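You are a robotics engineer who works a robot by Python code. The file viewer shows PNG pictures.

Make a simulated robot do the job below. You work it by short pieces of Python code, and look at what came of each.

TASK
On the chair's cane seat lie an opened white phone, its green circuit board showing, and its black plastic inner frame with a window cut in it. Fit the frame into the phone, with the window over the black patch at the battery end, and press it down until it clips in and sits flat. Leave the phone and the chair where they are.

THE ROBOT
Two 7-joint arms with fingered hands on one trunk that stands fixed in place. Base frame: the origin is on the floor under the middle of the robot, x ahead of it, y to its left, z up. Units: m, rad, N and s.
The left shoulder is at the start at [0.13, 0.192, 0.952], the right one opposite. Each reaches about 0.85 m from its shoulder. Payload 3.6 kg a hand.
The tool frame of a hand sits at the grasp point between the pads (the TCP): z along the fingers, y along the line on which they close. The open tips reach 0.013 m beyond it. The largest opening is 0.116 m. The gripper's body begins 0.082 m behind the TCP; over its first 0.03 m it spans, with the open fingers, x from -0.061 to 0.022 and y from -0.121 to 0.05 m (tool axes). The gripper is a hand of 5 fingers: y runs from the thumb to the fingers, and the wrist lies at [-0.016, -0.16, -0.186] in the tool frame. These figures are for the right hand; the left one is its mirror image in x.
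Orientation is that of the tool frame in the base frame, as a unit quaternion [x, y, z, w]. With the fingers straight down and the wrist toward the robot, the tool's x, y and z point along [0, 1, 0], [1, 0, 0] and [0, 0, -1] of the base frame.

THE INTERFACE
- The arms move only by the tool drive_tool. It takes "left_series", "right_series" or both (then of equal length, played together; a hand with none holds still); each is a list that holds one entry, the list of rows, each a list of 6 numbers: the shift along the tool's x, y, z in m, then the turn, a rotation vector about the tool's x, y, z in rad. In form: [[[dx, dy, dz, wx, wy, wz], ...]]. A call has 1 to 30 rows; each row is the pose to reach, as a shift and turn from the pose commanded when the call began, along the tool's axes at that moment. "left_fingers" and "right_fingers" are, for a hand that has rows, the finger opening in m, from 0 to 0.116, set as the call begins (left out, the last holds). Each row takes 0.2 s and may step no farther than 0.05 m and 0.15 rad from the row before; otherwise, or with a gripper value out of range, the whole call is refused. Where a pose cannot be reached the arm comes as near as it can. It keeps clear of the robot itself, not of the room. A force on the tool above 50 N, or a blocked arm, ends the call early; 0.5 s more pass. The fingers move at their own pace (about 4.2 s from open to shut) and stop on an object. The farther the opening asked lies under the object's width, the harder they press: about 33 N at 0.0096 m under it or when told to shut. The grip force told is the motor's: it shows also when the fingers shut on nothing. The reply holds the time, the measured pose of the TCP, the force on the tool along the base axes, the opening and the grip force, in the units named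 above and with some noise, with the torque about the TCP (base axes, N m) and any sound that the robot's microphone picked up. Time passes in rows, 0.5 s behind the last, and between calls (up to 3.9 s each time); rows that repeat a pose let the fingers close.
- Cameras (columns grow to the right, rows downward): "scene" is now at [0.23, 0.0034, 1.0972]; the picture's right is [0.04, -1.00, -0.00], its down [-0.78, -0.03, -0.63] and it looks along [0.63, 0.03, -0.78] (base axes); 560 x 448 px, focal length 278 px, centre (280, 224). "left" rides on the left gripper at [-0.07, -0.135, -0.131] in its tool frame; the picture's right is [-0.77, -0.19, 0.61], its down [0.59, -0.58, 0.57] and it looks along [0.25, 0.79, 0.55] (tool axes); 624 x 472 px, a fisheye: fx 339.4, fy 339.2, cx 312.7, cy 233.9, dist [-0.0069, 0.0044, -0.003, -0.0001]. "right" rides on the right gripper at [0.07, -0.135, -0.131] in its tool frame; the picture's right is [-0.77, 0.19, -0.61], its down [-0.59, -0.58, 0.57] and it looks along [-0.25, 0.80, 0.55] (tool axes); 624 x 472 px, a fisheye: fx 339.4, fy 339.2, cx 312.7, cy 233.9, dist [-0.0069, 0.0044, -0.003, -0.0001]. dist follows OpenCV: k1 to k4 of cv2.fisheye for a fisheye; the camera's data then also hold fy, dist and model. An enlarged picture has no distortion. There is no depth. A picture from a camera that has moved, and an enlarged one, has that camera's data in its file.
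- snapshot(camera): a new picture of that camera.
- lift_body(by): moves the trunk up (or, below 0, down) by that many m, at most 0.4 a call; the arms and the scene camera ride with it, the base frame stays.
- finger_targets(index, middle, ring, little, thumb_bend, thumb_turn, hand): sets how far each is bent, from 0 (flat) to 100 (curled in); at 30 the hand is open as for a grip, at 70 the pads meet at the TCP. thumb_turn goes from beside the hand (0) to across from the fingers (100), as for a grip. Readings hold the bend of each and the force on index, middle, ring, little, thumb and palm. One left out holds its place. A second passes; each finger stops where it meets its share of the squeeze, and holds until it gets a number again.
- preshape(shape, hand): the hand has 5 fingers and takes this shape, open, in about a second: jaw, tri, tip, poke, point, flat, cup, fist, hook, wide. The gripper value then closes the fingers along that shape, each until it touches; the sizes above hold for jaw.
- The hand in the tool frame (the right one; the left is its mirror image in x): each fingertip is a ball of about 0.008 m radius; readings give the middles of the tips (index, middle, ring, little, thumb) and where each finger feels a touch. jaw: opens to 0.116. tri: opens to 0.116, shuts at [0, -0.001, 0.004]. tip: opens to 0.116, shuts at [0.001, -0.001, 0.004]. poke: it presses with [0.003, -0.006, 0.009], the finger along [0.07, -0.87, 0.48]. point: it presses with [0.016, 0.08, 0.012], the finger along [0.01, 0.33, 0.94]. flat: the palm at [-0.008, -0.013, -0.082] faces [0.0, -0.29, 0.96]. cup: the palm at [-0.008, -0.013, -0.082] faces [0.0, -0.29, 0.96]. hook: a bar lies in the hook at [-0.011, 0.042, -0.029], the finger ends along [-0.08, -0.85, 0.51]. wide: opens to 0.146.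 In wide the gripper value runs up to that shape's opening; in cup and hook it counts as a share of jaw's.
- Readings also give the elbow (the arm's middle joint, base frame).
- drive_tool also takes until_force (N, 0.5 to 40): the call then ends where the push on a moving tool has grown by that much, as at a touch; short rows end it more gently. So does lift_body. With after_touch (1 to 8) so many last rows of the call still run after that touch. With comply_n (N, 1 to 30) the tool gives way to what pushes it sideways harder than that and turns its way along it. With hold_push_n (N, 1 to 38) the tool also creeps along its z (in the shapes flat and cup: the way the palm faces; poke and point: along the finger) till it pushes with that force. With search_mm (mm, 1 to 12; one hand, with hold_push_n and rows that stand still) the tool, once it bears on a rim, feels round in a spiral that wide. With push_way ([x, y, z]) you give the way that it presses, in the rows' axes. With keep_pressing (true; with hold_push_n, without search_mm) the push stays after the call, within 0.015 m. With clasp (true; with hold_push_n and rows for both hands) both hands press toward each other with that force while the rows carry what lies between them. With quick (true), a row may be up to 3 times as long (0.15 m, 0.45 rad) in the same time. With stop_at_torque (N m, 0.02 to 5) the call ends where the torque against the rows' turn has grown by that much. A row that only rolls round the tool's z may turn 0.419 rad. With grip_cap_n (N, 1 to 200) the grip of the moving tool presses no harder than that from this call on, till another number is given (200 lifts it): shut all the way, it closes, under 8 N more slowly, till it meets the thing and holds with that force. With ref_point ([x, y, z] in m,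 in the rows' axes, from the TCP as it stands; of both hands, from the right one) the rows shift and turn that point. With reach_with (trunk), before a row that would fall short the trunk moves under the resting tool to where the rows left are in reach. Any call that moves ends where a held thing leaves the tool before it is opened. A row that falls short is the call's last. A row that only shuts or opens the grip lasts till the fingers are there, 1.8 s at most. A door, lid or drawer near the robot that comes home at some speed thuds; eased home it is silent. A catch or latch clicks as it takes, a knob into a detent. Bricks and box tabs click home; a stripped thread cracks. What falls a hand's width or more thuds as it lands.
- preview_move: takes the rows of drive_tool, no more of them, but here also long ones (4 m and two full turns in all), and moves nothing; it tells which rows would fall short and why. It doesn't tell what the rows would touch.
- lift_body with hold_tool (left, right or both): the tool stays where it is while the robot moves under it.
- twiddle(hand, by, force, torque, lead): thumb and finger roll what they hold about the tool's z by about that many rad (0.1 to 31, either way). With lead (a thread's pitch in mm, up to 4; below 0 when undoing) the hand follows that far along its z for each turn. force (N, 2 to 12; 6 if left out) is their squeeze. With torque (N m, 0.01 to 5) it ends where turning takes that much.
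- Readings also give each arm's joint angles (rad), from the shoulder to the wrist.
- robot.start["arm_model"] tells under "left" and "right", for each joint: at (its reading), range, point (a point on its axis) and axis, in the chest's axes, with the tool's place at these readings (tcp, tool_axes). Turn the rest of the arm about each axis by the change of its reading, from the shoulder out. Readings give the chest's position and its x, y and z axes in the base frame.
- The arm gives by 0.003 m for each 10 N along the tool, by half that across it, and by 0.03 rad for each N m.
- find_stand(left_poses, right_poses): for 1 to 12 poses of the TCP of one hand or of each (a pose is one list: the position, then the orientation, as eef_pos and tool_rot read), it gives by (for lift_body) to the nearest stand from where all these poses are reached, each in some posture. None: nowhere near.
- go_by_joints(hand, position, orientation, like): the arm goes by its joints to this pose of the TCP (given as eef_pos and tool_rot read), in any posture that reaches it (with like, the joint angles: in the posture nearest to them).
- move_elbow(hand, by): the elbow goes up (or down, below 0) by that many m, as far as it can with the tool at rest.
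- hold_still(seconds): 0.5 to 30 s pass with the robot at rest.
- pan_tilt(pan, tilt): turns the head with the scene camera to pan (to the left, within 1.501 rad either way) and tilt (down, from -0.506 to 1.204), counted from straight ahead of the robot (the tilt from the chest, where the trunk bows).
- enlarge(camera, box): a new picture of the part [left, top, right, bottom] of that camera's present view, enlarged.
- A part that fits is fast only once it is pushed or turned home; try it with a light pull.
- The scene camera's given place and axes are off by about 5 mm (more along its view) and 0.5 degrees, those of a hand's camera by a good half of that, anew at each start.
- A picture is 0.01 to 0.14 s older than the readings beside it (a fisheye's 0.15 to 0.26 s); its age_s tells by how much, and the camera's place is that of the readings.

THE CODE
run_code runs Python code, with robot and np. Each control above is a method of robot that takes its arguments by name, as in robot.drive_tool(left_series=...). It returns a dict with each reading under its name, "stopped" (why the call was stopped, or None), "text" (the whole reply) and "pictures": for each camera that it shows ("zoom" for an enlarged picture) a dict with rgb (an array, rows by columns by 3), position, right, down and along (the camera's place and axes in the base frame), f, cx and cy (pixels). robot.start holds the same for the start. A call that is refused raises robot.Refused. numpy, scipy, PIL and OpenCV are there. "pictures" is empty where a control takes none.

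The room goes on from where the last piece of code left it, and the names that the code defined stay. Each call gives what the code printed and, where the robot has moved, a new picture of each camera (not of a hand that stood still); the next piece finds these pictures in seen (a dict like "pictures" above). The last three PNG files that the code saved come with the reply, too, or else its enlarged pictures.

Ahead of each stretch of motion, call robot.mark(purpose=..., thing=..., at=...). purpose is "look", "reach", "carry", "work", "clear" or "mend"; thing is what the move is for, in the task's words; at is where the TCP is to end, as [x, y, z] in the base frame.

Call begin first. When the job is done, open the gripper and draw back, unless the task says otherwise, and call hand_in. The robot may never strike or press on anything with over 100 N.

Request:
begin()

```text
The code runs in /workdir/runs/start0.
time_s: 0.0
left_eef_pos: [0.5786, 0.1537, 0.6556]
left_tool_rot: [0.707, 0.708, -0.001, -0.001]
left_force: [-0.3, -0.8, -0.1]
left_wrist_torque: [-0.03, 0.01, -0.02]
left_width: 0.1157
left_gripper_force: 0.1
left_shape: jaw
left_bend: [30.0, 30.0, 30.0, 30.0, 30.0, 98.0]
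left_finger forces: [0.0, 0.1, 0.1, 0.1, 0.0, 0.0]
left_fingertips: [[-0.0088, 0.066, 0.0049], [0.0102, 0.0659, 0.0052], [0.0278, 0.0661, 0.0007], [0.044, 0.0657, -0.0199], [-0.0004, -0.067, 0.0041]]
left_joint angles: [0.529, 0.459, -0.175, 2.278, 0.122, -1.566, 0.515]
left_elbow: [0.2229, 0.3095, 0.6782]
right_eef_pos: [0.514, -0.3076, 0.6841]
right_tool_rot: [0.708, 0.707, -0.001, 0.0]
right_force: [0.3, -0.2, 0.3]
right_wrist_torque: [-0.02, 0.01, 0.03]
right_width: 0.1159
right_gripper_force: 0.1
right_shape: jaw
right_bend: [30.0, 30.0, 30.0, 30.0, 30.0, 98.0]
right_finger forces: [0.0, 0.0, 0.1, 0.0, 0.0, 0.1]
right_fingertips: [[0.0088, 0.0665, 0.0053], [-0.01, 0.0667, 0.005], [-0.0285, 0.0665, -0.0001], [-0.0439, 0.0651, -0.0194], [-0.0004, -0.0671, 0.0044]]
right_joint angles: [-0.047, 1.367, 0.154, 2.381, 0.607, -0.969, 0.969]
right_elbow: [0.1225, -0.4995, 0.8884]
trunk travel left (down, up): [-0.152, 0.611]
chest position: [0.1066, -0.0012, 0.9589]
chest axes: [[0.9399, 0.0001, -0.3414], [0.0, 1.0, 0.0002], [0.3414, -0.0002, 0.9399]]
head pan, tilt: [0.045, 0.888]
at 0 s; pictures: scene, right, left
```

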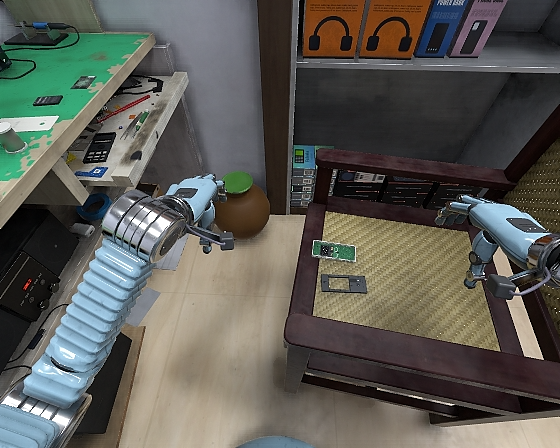

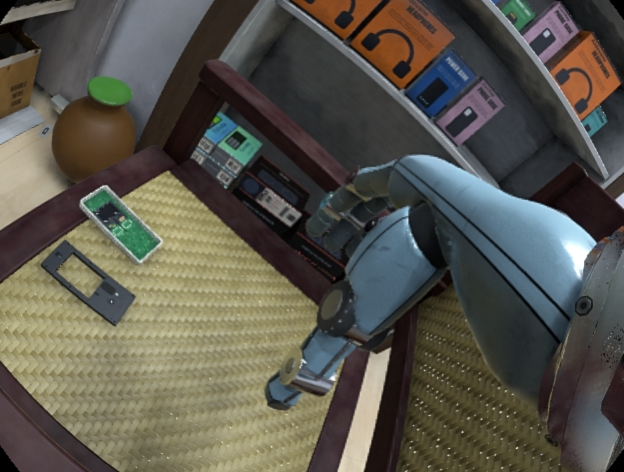

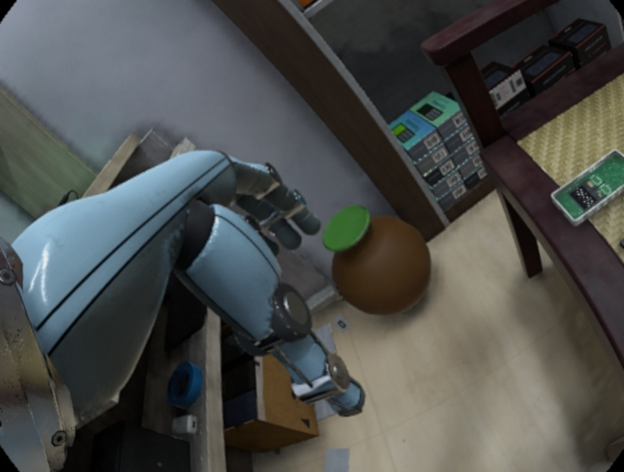

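```python
print(robot.start.keys())
for k,v in robot.start['pictures'].items():
    print(k,{a:(b if a!='rgb' else b.shape) for a,b in v.items()})
print(robot.start['arm_model'])
zs=robot.enlarge(camera='scene',box=[295,225,385,305])
zr=robot.enlarge(camera='right',box=[30,175,180,335])
zl=robot.enlarge(camera='left',box=[540,140,624,260])
for z in (zs,zr,zl):
    print(z['text'])
    print({a:(b if a!='rgb' else b.shape) for a,b in z['pictures']['zoom'].items()})
```

```text
dict_keys(['stopped', 'text', 'time_s', 'left_eef_pos', 'left_tool_rot', 'left_force', 'left_wrist_torque', 'left_width', 'left_gripper_force', 'left_shape', 'left_bend', 'left_finger forces', 'left_fingertips', 'left_joint angles', 'left_elbow', 'right_eef_pos', 'right_tool_rot', 'right_force', 'right_wrist_torque', 'right_width', 'right_gripper_force', 'right_shape', 'right_bend', 'right_finger forces', 'right_fingertips', 'right_joint angles', 'right_elbow', 'trunk travel left (down, up)', 'chest position', 'chest axes', 'head pan, tilt', 'pictures', 'arm_model'])
scene {'position': array([0.23  , 0.0034, 1.0972]), 'right': array([ 4.48e-02, -9.99e-01, -4.00e-04]), 'down': array([-0.7787, -0.0347, -0.6264]), 'along': array([ 0.6258,  0.0284, -0.7795]), 'f': 277.9, 'cx': 280.0, 'cy': 224.0, 'age_s': 0.039, 'rgb': (448, 560, 3)}
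right {'position': array([ 0.3793, -0.2397,  0.8155]), 'right': array([ 0.1878, -0.7692,  0.6107]), 'down': array([-0.5771, -0.5896, -0.5651]), 'along': array([ 0.7948, -0.2463, -0.5547]), 'f': 339.4, 'cx': 312.7, 'cy': 233.9, 'fy': 339.2, 'dist': array([-0.0069,  0.0044, -0.003 , -0.0001]), 'model': 'fisheye', 'age_s': 0.228, 'rgb': (472, 624, 3)}
left {'position': array([0.4449, 0.082 , 0.787 ]), 'right': array([-0.1877, -0.7684, -0.6119]), 'down': array([-0.5788,  0.5898, -0.5631]), 'along': array([ 0.7936,  0.2485, -0.5554]), 'f': 339.4, 'cx': 312.7, 'cy': 233.9, 'fy': 339.2, 'dist': array([-0.0069,  0.0044, -0.003 , -0.0001]), 'model': 'fisheye', 'age_s': 0.213, 'rgb': (472, 624, 3)}
{'left': {'at': [0.52953, 0.4585, -0.17471, 2.27731, 0.122, -1.56539, 0.5154], 'range': [[-1.15192, 2.96706], [-0.40143, 2.56563], [-2.56563, 2.56563], [0.03491, 2.51327], [-2.86234, 2.86234], [-2.00713, 2.00713], [-3.00197, 3.00197]], 'point': [[0.0154, 0.1247, -0.0016], [0.0256, 0.192, 0.001], [0.0726, 0.2296, -0.0706], [0.2075, 0.3087, -0.2258], [0.2653, 0.2664, -0.1609], [0.3298, 0.17, -0.0031], [0.3809, 0.17, -0.0236]], 'axis': [[0.0014, -0.9554, -0.2954], [0.8606, -0.1492, 0.4869], [-0.5027, -0.4024, 0.7651], [-0.0691, -0.8635, -0.4996], [-0.3292, 0.4925, -0.8057], [-0.1832, -0.8703, -0.4572], [-0.9281, -0.0003, 0.3724]], 'slides': [False, False, False, False, False, False, False], 'tcp': [0.5443, 0.1538, -0.1229], 'tool_axes': [[-0.0004, 1.0, -0.0003], [0.9389, 0.0005, 0.3442], [0.3442, -0.0002, -0.9389]]}, 'right': {'at': [-0.04695, 1.36607, 0.15272, 2.38133, 0.6065, -0.96831, 0.96779], 'range': [[-1.15192, 2.96706], [-0.40143, 2.56563], [-2.56563, 2.56563], [0.03491, 2.51327], [-2.86234, 2.86234], [-2.00713, 2.00713], [-3.00197, 3.00197]], 'point': [[0.0154, -0.1244, -0.0016],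 [0.0145, -0.1924, -0.0016], [0.0125, -0.2841, -0.0206], [0.0367, -0.4992, -0.0616], [0.1217, -0.4573, -0.0429], [0.2588, -0.3244, 0.0007], [0.3099, -0.3244, -0.0197]], 'axis': [[-0.0016, -0.9553, 0.2957], [-0.9991, 0.0139, 0.0397], [-0.0217, -0.979, -0.2028], [-0.1165, -0.199, 0.9731], [0.7, 0.6786, 0.2225], [0.306, -0.5665, 0.7651], [0.9284, -0.0006, -0.3717]], 'slides': [False, False, False, False, False, False, False], 'tcp': [0.4734, -0.3083, -0.119], 'tool_axes': [[0.0003, 1.0, -0.0008], [0.9386, 0.0, 0.345], [0.345, -0.0009, -0.9386]]}}
5.60 times; it has an f, cx and cy of its own
{'position': array([0.23  , 0.0034, 1.0972]), 'right': array([ 4.48e-02, -9.99e-01, -4.00e-04]), 'down': array([-0.7787, -0.0347, -0.6264]), 'along': array([ 0.6258,  0.0284, -0.7795]), 'f': 1556.0, 'cx': -56.0, 'cy': -5.6, 'age_s': 0.039, 'rgb': (448, 560, 3)}
2.47 times; it has an f, cx and cy of its own
{'position': array([ 0.3793, -0.2397,  0.8155]), 'right': array([ 0.1878, -0.7692,  0.6107]), 'down': array([-0.5771, -0.5896, -0.5651]), 'along': array([ 0.7948, -0.2463, -0.5547]), 'f': 837.3, 'cx': 969.9, 'cy': 236.2, 'age_s': 0.228, 'rgb': (624, 624, 3)}
3.17 times; it has an f, cx and cy of its own
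{'position': array([0.4449, 0.082 , 0.787 ]), 'right': array([-0.1877, -0.7684, -0.6119]), 'down': array([-0.5788,  0.5898, -0.5631]), 'along': array([ 0.7936,  0.2485, -0.5554]), 'f': 1076.9, 'cx': -858.0, 'cy': 475.9, 'age_s': 0.213, 'rgb': (624, 624, 3)}
at 0 s; pictures: 002_zoom.png, 003_zoom.png, 004_zoom.png
```

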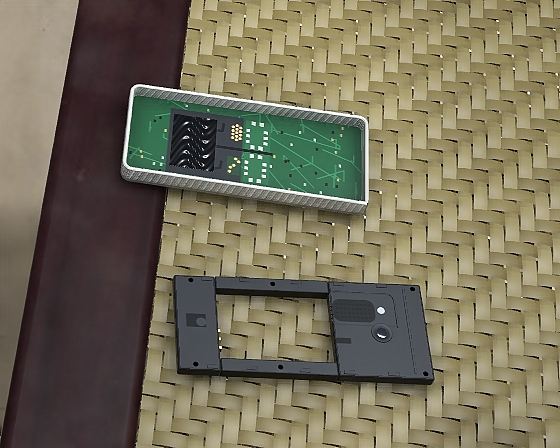

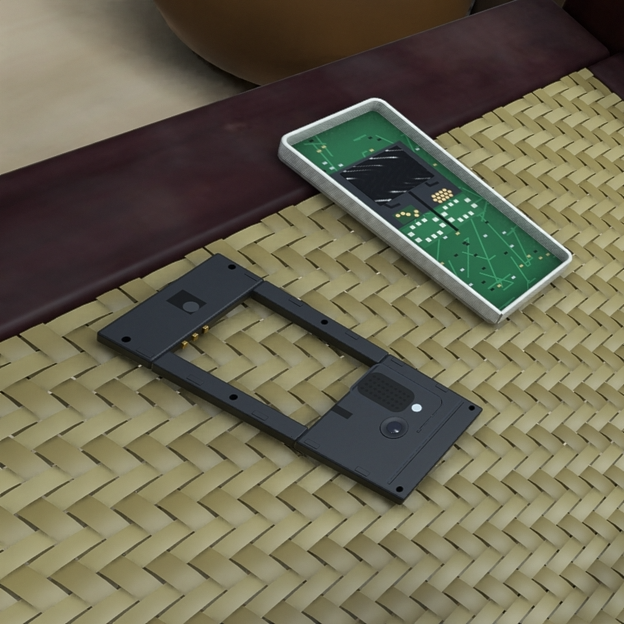

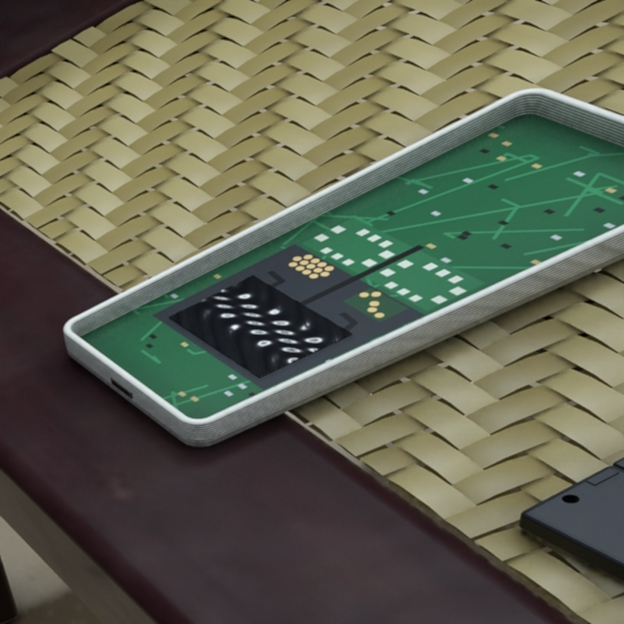

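```python
from PIL import Image, ImageDraw
import cv2
def Z(cam,box):
    return robot.enlarge(camera=cam,box=box)['pictures']['zoom']
sP=Z('scene',[305,228,365,276]); sF=Z('scene',[314,260,374,308])
rP=Z('right',[72,178,168,274]); rF=Z('right',[35,230,140,335])
for p in (sP,sF,rP,rF): print(p['f'],p['cx'],p['cy'],p['rgb'].shape)
def up(p,name,k=2):
    Image.fromarray(p['rgb']).resize((p['rgb'].shape[1]*k,p['rgb'].shape[0]*k),Image.BICUBIC).save(name)
up(sP,'a.png');up(rP,'b.png');up(rF,'c.png')
```

```text
2593.4 -233.3 -37.3 (448, 560, 3)
2593.4 -317.3 -336.0 (448, 560, 3)
1495.4 1303.9 355.6 (624, 624, 3)
1105.0 1241.4 94.1 (624, 624, 3)
at 0 s; pictures: a.png, b.png, c.png
```

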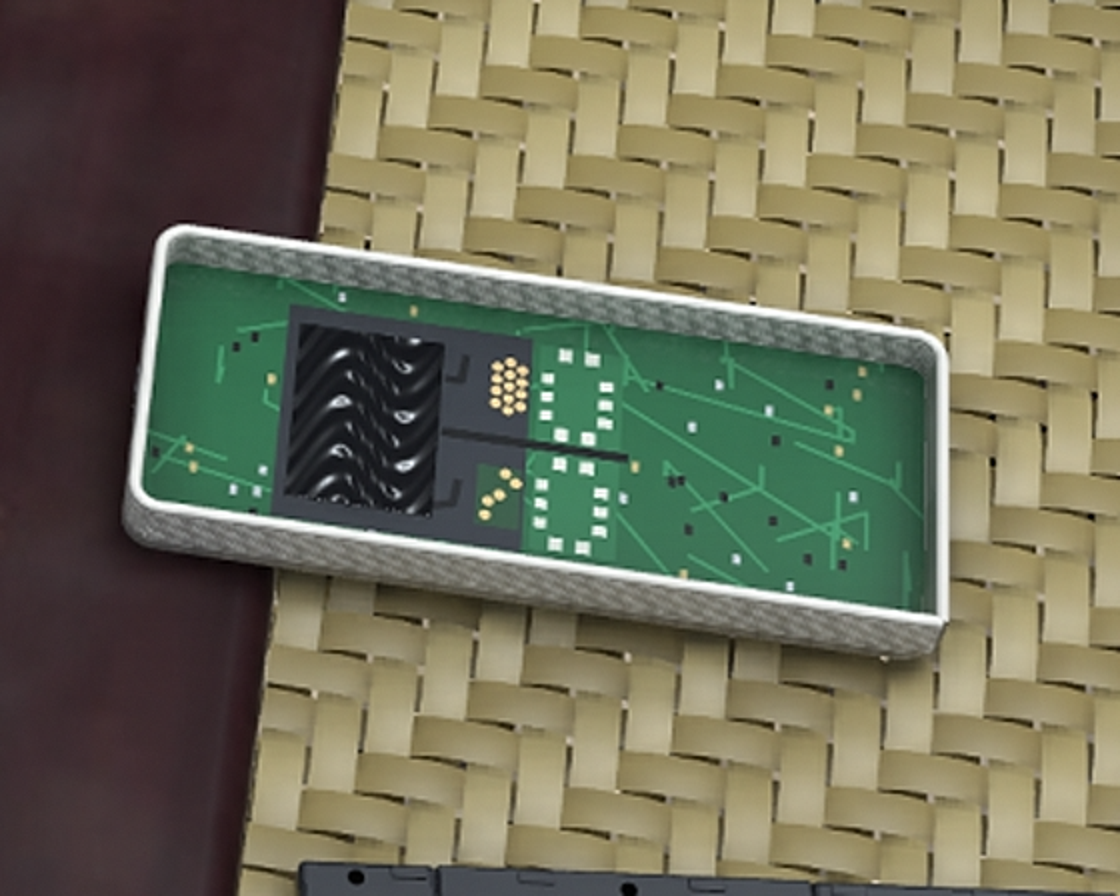

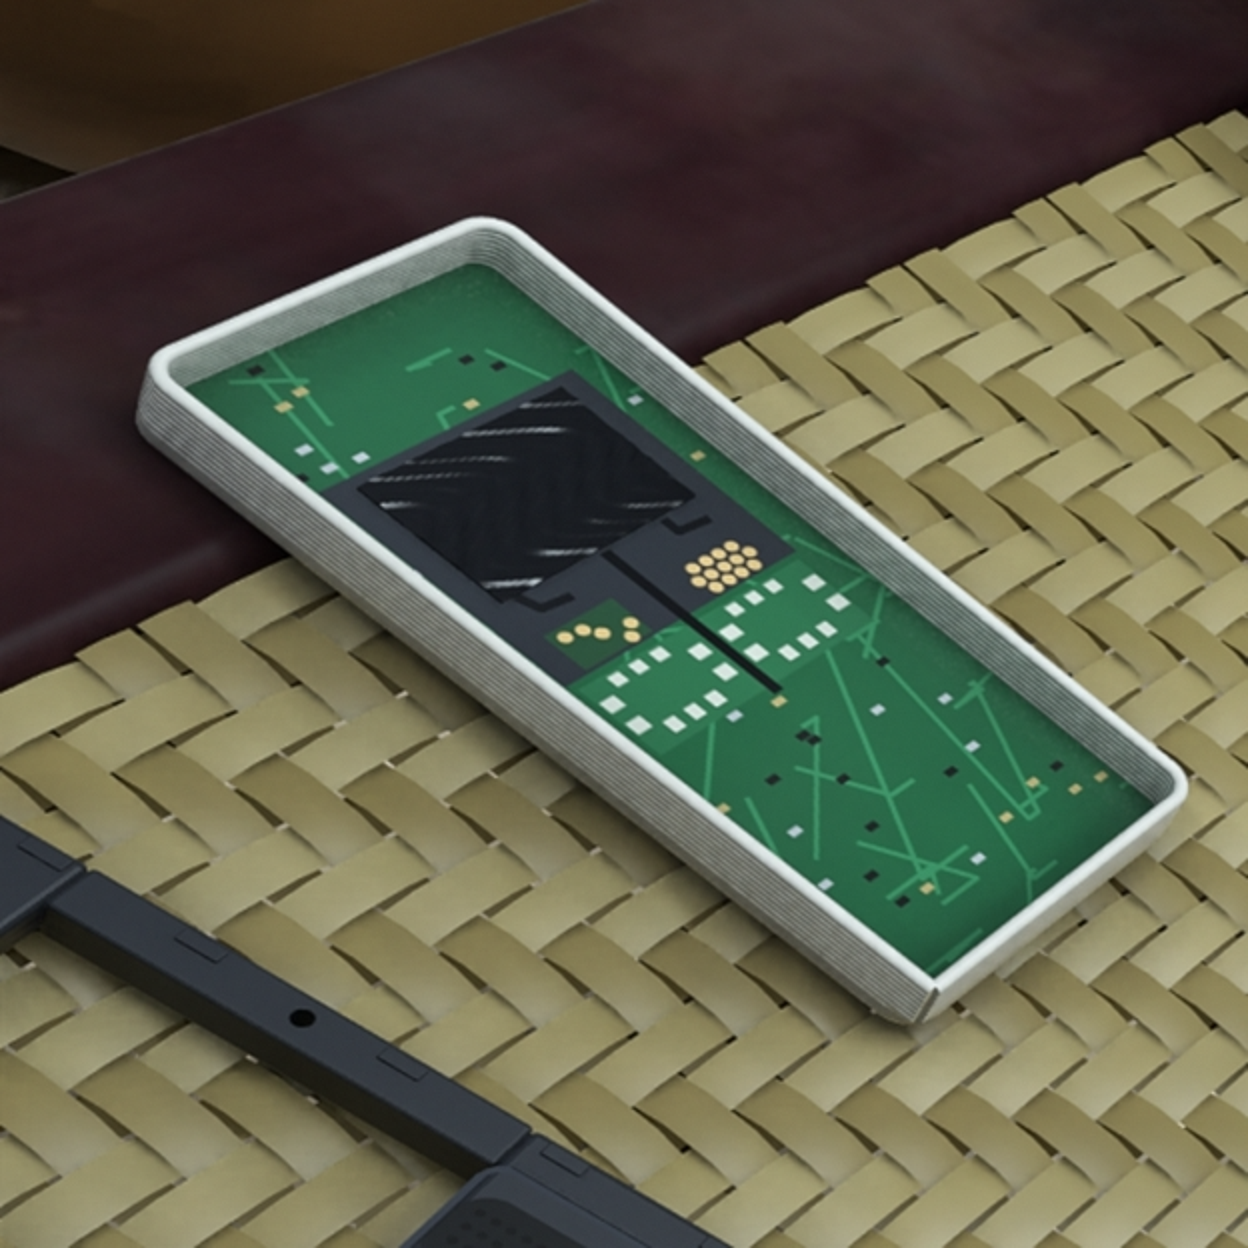

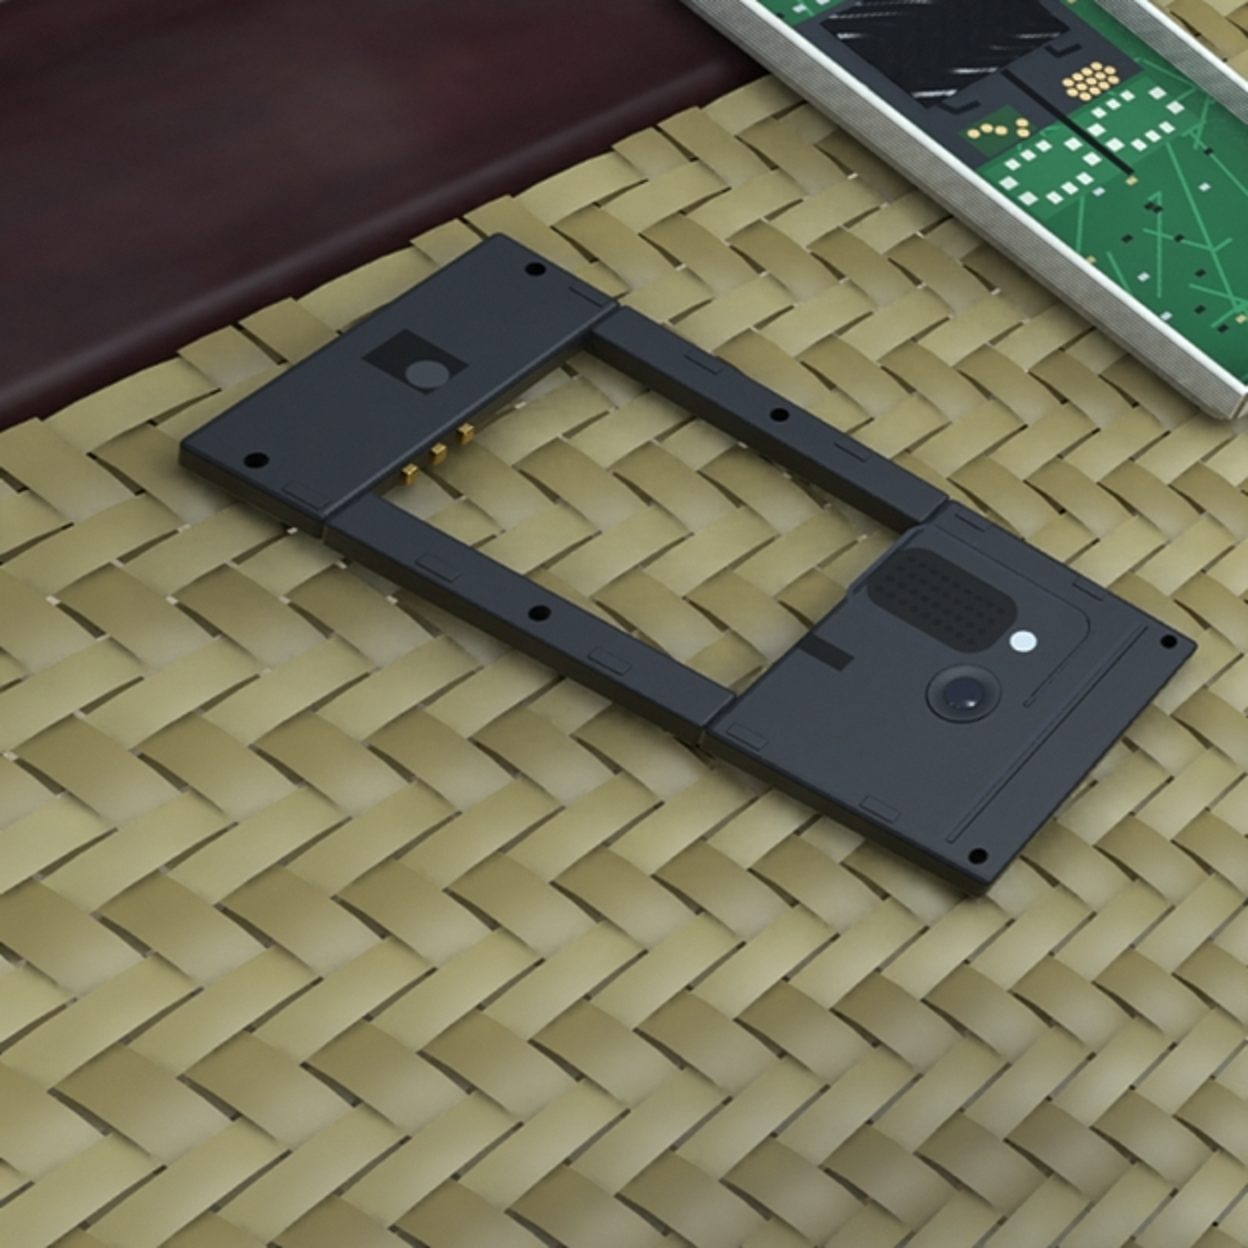

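```python
lP=Z('left',[545,145,624,230])
lF=Z('left',[580,215,624,265])
up(sF,'a.png');up(lP,'b.png');up(lF,'c.png',1)
for p in (lP,lF): print(p['f'],p['cx'],p['cy'],p['rgb'].shape)
```

```text
1133.7 -928.6 541.5 (624, 624, 3)
1989.6 -2009.1 259.8 (624, 624, 3)
at 0 s; pictures: a.png, b.png, c.png
```

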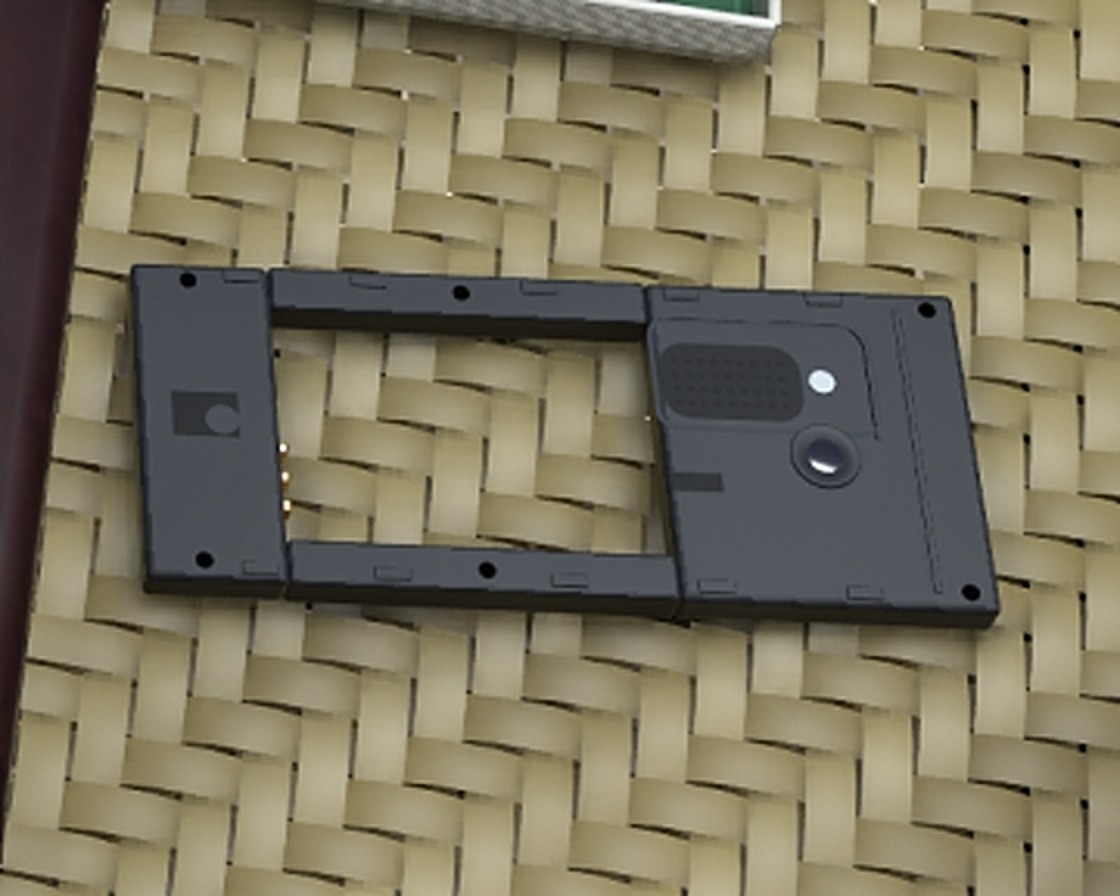

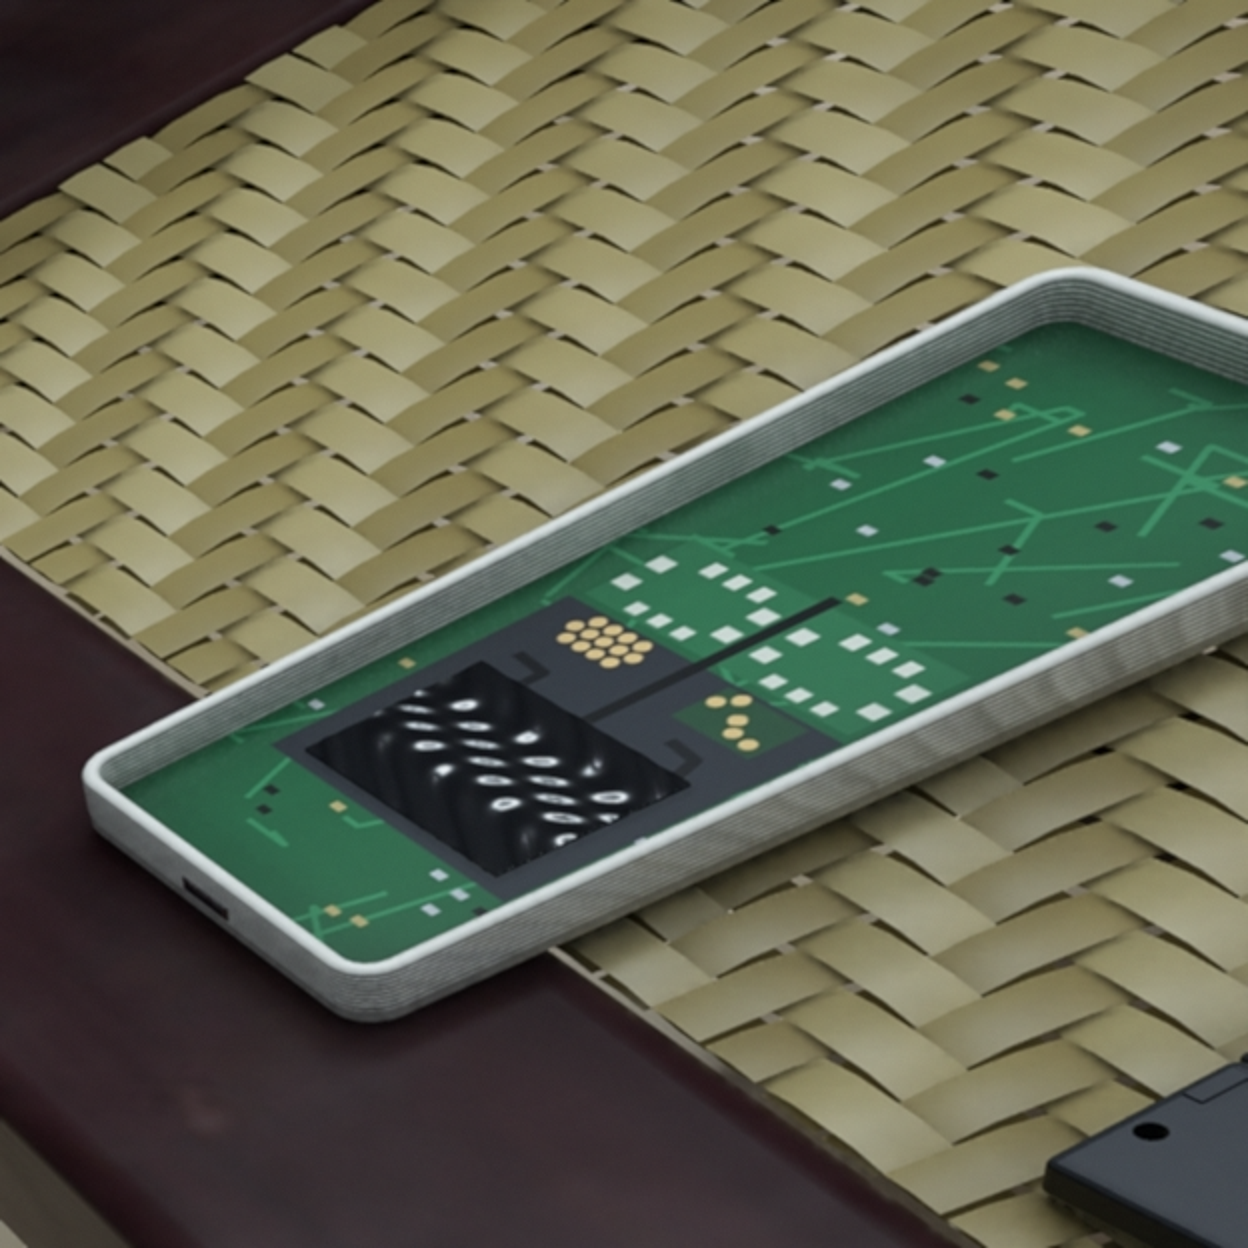

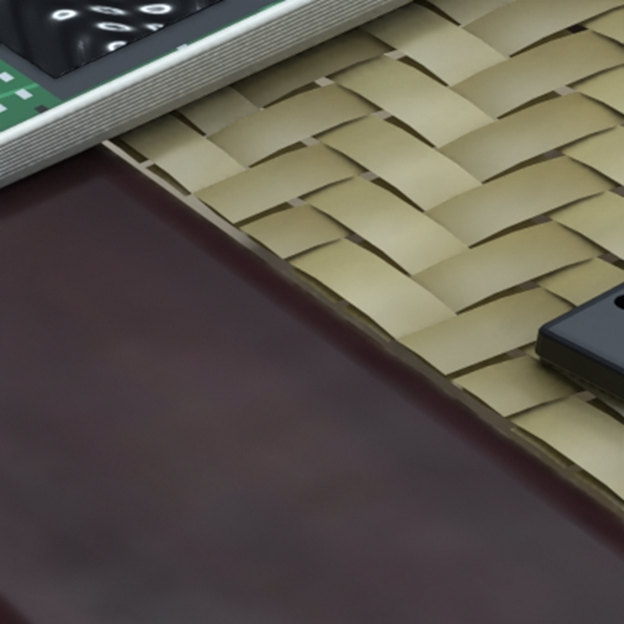

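```python
from scipy.spatial.transform import Rotation as R
from scipy.optimize import least_squares
np.set_printoptions(precision=4,suppress=True,linewidth=160)
def camR(p):
    M=np.array([p['right'],p['down'],p['along']]).T
    u,s,vt=np.linalg.svd(M); return u@vt
def ray(p,uv,k=2,corr=None):
    u,v=uv[0]/k,uv[1]/k
    d=np.array([(u-p['cx'])/p['f'],(v-p['cy'])/p['f'],1.0]); M=camR(p); o=np.array(p['position'],float)
    if corr is not None:
        o=o+M@corr[:3]; M=M@R.from_rotvec(corr[3:]).as_matrix()
    d=M@d; return o,d/np.linalg.norm(d)
def proj(p,X,k=2,corr=None):
    M=camR(p); o=np.array(p['position'],float)
    if corr is not None:
        o=o+M@corr[:3]; M=M@R.from_rotvec(corr[3:]).as_matrix()
    c=(np.asarray(X)-o)@M
    return np.stack([c[...,0]/c[...,2]*p['f']+p['cx'],c[...,1]/c[...,2]*p['f']+p['cy']],-1)*k
def tri(rays):
    A=np.zeros((3,3));b=np.zeros(3)
    for o,d in rays:
        P=np.eye(3)-np.outer(d,d);A+=P;b+=P@o
    X=np.linalg.solve(A,b)
    return X,[np.linalg.norm(np.cross(X-o,d)) for o,d in rays]
def onz(p,uv,z,k=2,corr=None):
    o,d=ray(p,uv,k,corr); return o+d*(z-o[2])/d[2]
P={'sP':sP,'sF':sF,'rP':rP,'rF':rF,'lP':lP}
obs={
'b0':{'sP':(634,466),'rP':(779,702),'lP':(856,599)},
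'b1':{'sP':(862,371),'rP':(1101,777),'lP':(988,367)},
'b2':{'sP':(857,395),'rP':(1075,789),'lP':(1016,383)},
'b3':{'sP':(846,543),'rP':(927,888),'lP':(1235,482)},
'b4':{'sP':(271,379),'rP':(471,404),'lP':(337,806)},
'b5':{'sP':(189,447),'rP':(300,392),'lP':(332,910)},
'b6':{'sP':(193,467),'rP':(284,407),'lP':(359,920)},
'b7':{'sP':(414,311),'rP':(698,456),'lP':(407,663)},
'b8':{'sP':(342,297),'rP':(635,400),'lP':(316,704)},
'b9':{'sP':(736,559),'rP':(795,831),'lP':(1121,580)},
'b10':{'sP':(692,427),'rP':(877,710),'lP':(867,530)},
'h1':{'sF':(188,280),'rF':(535,269),'lP':(1151,1131)},
'h2':{'sF':(461,293),'rF':(780,414),'rP':(302,1018)},
'h3':{'sF':(927,310),'rF':(1169,641)},
'h4':{'sF':(204,560),'rF':(256,460)},
'h5':{'sF':(487,570),'rF':(539,613)},
'h6':{'sF':(971,593),'rF':(978,856)},
'fl':{'sF':(822,381),'rF':(1023,641)},
}
X0={}
for n,o in obs.items():
    X,e=tri([ray(P[c],uv) for c,uv in o.items()]);X0[n]=X;print(n,X,np.array(e)*1000)
names=list(obs)
sig={'s':np.array([.003,.003,.006,.006,.006,.006]),'r':np.array([.002,.002,.003,.004,.004,.004]),'l':np.array([.002,.002,.003,.004,.004,.004])}
def unpack(x):
    return {'s':x[:6],'r':x[6:12],'l':x[12:18]},dict(zip(names,x[18:].reshape(-1,3)))
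def res(x):
    C,X=unpack(x);r=[C[c]/sig[c] for c in 'srl']
    for n,o in obs.items():
        for c,uv in o.items(): r.append((proj(P[c],X[n],2,C[c[0]])-np.array(uv)-0.5)/1.0)
    return np.concatenate(r)
s=least_squares(res,np.r_[np.zeros(18),np.concatenate([X0[n] for n in names])],x_scale=0.001)
C,X=unpack(s.x);print(s.cost,C)
for n in names: print(n,X[n])
```

```text
b0 [ 0.6503 -0.1465  0.4484] [7.8909 3.6042 5.1669]
b1 [ 0.6684 -0.1821  0.4486] [8.0314 3.7781 5.1559]
b2 [ 0.6641 -0.1808  0.4488] [7.9324 3.7735 5.0635]
b3 [ 0.6379 -0.1762  0.4488] [7.9967 3.9232 5.1329]
b4 [ 0.6637 -0.0932  0.448 ] [7.4527 2.9519 5.1617]
b5 [ 0.651  -0.0804  0.4481] [7.4212 2.9126 5.176 ]
b6 [ 0.6477 -0.081   0.4481] [7.3633 2.933  5.1397]
b7 [ 0.6769 -0.1155  0.4482] [7.5968 3.0855 5.1936]
b8 [ 0.679  -0.1047  0.4481] [7.5546 2.9876 5.1969]
b9 [ 0.6345 -0.1598  0.4489] [7.905  3.8009 5.1341]
b10 [ 0.6574 -0.1556  0.4486] [7.8142 3.5835 5.0882]
h1 [ 0.5797 -0.1011  0.4495] [7.4929 3.5624 5.1318]
h2 [ 0.5921 -0.1373  0.4288] [3.22  1.515 1.705]
h3 [ 0.5961 -0.2054  0.4237] [2.3498 2.3498]
h4 [ 0.5477 -0.0979  0.4323] [2.9047 2.9047]
h5 [ 0.5491 -0.1373  0.4299] [2.9368 2.9368]
h6 [ 0.5511 -0.2052  0.4247] [2.9468 2.9468]
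fl [ 0.5827 -0.1883  0.4257] [2.5826 2.5826]
7.862046787240674 {'s': array([ 0.0028, -0.0008, -0.006 , -0.0073,  0.0044,  0.0002]), 'r': array([-0.001 , -0.0005, -0.0028, -0.0005,  0.0009,  0.0025]), 'l': array([ 0.0005,  0.    ,  0.0031, -0.0001, -0.0037, -0.0033])}
b0 [ 0.6498 -0.148   0.4472]
b1 [ 0.6686 -0.1839  0.4467]
b2 [ 0.6642 -0.1826  0.4469]
b3 [ 0.6379 -0.178   0.4469]
b4 [ 0.6624 -0.0944  0.4482]
b5 [ 0.6494 -0.0816  0.4485]
b6 [ 0.6462 -0.0821  0.4484]
b7 [ 0.6759 -0.1167  0.4479]
b8 [ 0.6778 -0.1059  0.4482]
b9 [ 0.6343 -0.1615  0.4473]
b10 [ 0.6572 -0.1571  0.4473]
h1 [ 0.5788 -0.1024  0.4488]
h2 [ 0.5787 -0.1406  0.4484]
h3 [ 0.5792 -0.2058  0.4477]
h4 [ 0.5367 -0.1022  0.4484]
h5 [ 0.5371 -0.1405  0.448 ]
h6 [ 0.537  -0.2058  0.4472]
fl [ 0.5674 -0.1896  0.448 ]
at 0 s; pictures: none, as the robot has not moved
```

```python
def res2(x):
    r=[res(x)];C,X=unpack(x)
    zb=np.array([X[n][2] for n in names if n[0]=='b']);zh=np.array([X[n][2] for n in names if n[0]=='h'])
    r+= [(zb-zb.mean())/0.0001,(zh-zh.mean())/0.0001]
    return np.concatenate(r)
s=least_squares(res2,s.x,x_scale=0.001)
C,X=unpack(s.x);print(s.cost,C)
cov=np.linalg.inv(s.jac.T@s.jac);print(np.sqrt(np.diag(cov))[:24])
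for n in names: print(n,X[n])
def T(o):
    Xx,e=tri([ray(P[c],np.array(uv)+.5,2,C[c[0]]) for c,uv in o.items()]);return Xx,np.array(e)*1000
print('frame top corners')
for o in [{'sF':(132,265),'rF':(497,232)},{'sF':(949,297),'rF':(1198,646)},{'sF':(999,612),'rF':(987,885)},{'sF':(146,578),'rF':(180,444)}]: print(T(o))
print('bottom',T({'sF':(993,630),'rF':(983,897)}),T({'sF':(146,594),'rF':(180,463)}))
print('phone rim corner',T({'sP':(944,622),'rP':(936,990)}))
def rect(p,corr,z,x0,x1,y0,y1,res=0.000125):
    xs=np.arange(x1,x0,-res);ys=np.arange(y1,y0,-res)
    G=np.stack(list(np.meshgrid(xs,ys,indexing='ij'))+[np.full((len(xs),len(ys)),z)],-1)
    uv=(proj(p,G,1,corr)-.5).astype(np.float32)
    return cv2.remap(p['rgb'],uv[...,0],uv[...,1],cv2.INTER_CUBIC)
zb=np.mean([X[n][2] for n in names if n[0]=='b']);zh=np.mean([X[n][2] for n in names if n[0]=='h'])
zr_=T({'sP':(944,622),'rP':(936,990)})[0][2]
ims=[rect(P[c],C[c[0]],zr_,.615,.695,-.205,-.06) for c in ('sP','rP','lP')]
Image.fromarray(np.vstack(ims)).save('a.png')
```

```text
16.33338352371776 {'s': array([ 0.0039, -0.0012, -0.0058, -0.0089,  0.0062, -0.0037]), 'r': array([-0.0018,  0.0003, -0.0029,  0.0004,  0.0066, -0.0024]), 'l': array([-0.0003, -0.0006,  0.0031, -0.0018,  0.0028, -0.0071])}
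[0.002  0.002  0.0032 0.0029 0.0028 0.0024 0.0017 0.0017 0.002  0.0027 0.003  0.0023 0.0017 0.0016 0.0023 0.0028 0.0029 0.0024 0.0035 0.0018 0.0041 0.0036
 0.002  0.0042]
b0 [ 0.6492 -0.1506  0.4479]
b1 [ 0.6678 -0.1864  0.4478]
b2 [ 0.6636 -0.1851  0.4479]
b3 [ 0.6372 -0.1806  0.4479]
b4 [ 0.6621 -0.0971  0.4479]
b5 [ 0.6493 -0.0843  0.4479]
b6 [ 0.646  -0.0848  0.4479]
b7 [ 0.6755 -0.1194  0.4479]
b8 [ 0.6776 -0.1086  0.4479]
b9 [ 0.6337 -0.1642  0.4479]
b10 [ 0.6566 -0.1597  0.4479]
h1 [ 0.5784 -0.1053  0.4488]
h2 [ 0.5783 -0.1434  0.4488]
h3 [ 0.5787 -0.2084  0.4488]
h4 [ 0.5363 -0.1052  0.4487]
h5 [ 0.5366 -0.1434  0.4488]
h6 [ 0.5364 -0.2084  0.4488]
fl [ 0.5667 -0.1922  0.4493]
frame top corners
(array([ 0.5807, -0.0976,  0.4483]), array([0.0021, 0.0021]))
(array([ 0.5813, -0.2121,  0.4477]), array([0.1444, 0.1444]))
(array([ 0.5339, -0.2119,  0.4482]), array([0.0891, 0.0891]))
(array([ 0.5342, -0.0974,  0.4469]), array([0.0752, 0.0752]))
bottom (array([ 0.5339, -0.2123,  0.4433]), array([0.2579, 0.2579])) (array([ 0.5339, -0.0979,  0.4428]), array([0.1185, 0.1185]))
phone rim corner (array([ 0.6205, -0.1913,  0.4545]), array([0.0121, 0.0121]))
at 0 s; pictures: a.png
```

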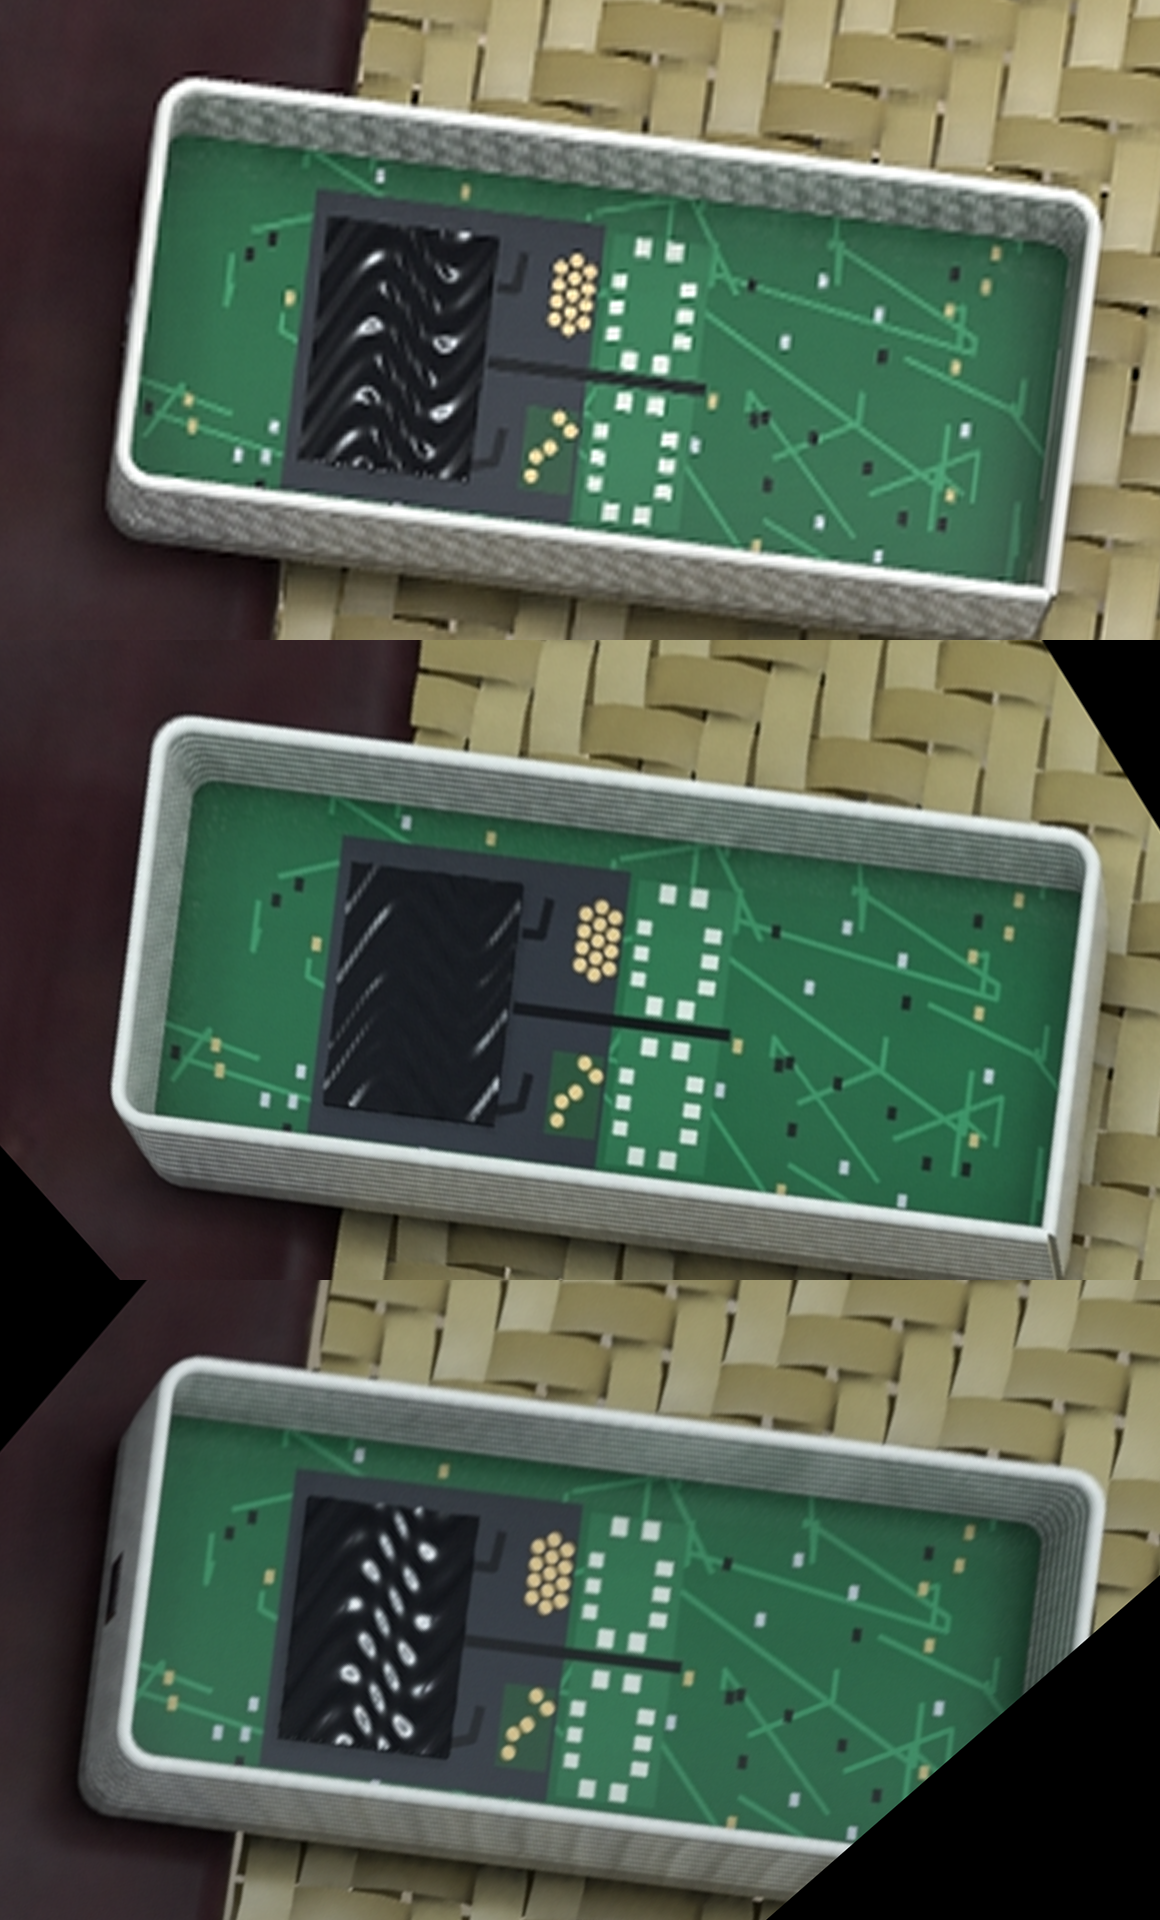

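```python
sA=Z('scene',[270,130,560,440]); rA=Z('right',[140,40,300,200]); lA=Z('left',[410,10,590,190])
up(sA,'a.png');up(rA,'b.png',1);up(lA,'c.png',1)
for p in (sA,rA,lA): print(p['f'],p['cx'],p['cy'],p['rgb'].shape)
```

```text
401.6 155.4 135.8 (448, 560, 3)
1005.6 653.3 724.9 (624, 624, 3)
576.4 -171.2 671.6 (624, 624, 3)
at 0 s; pictures: a.png, b.png, c.png
```

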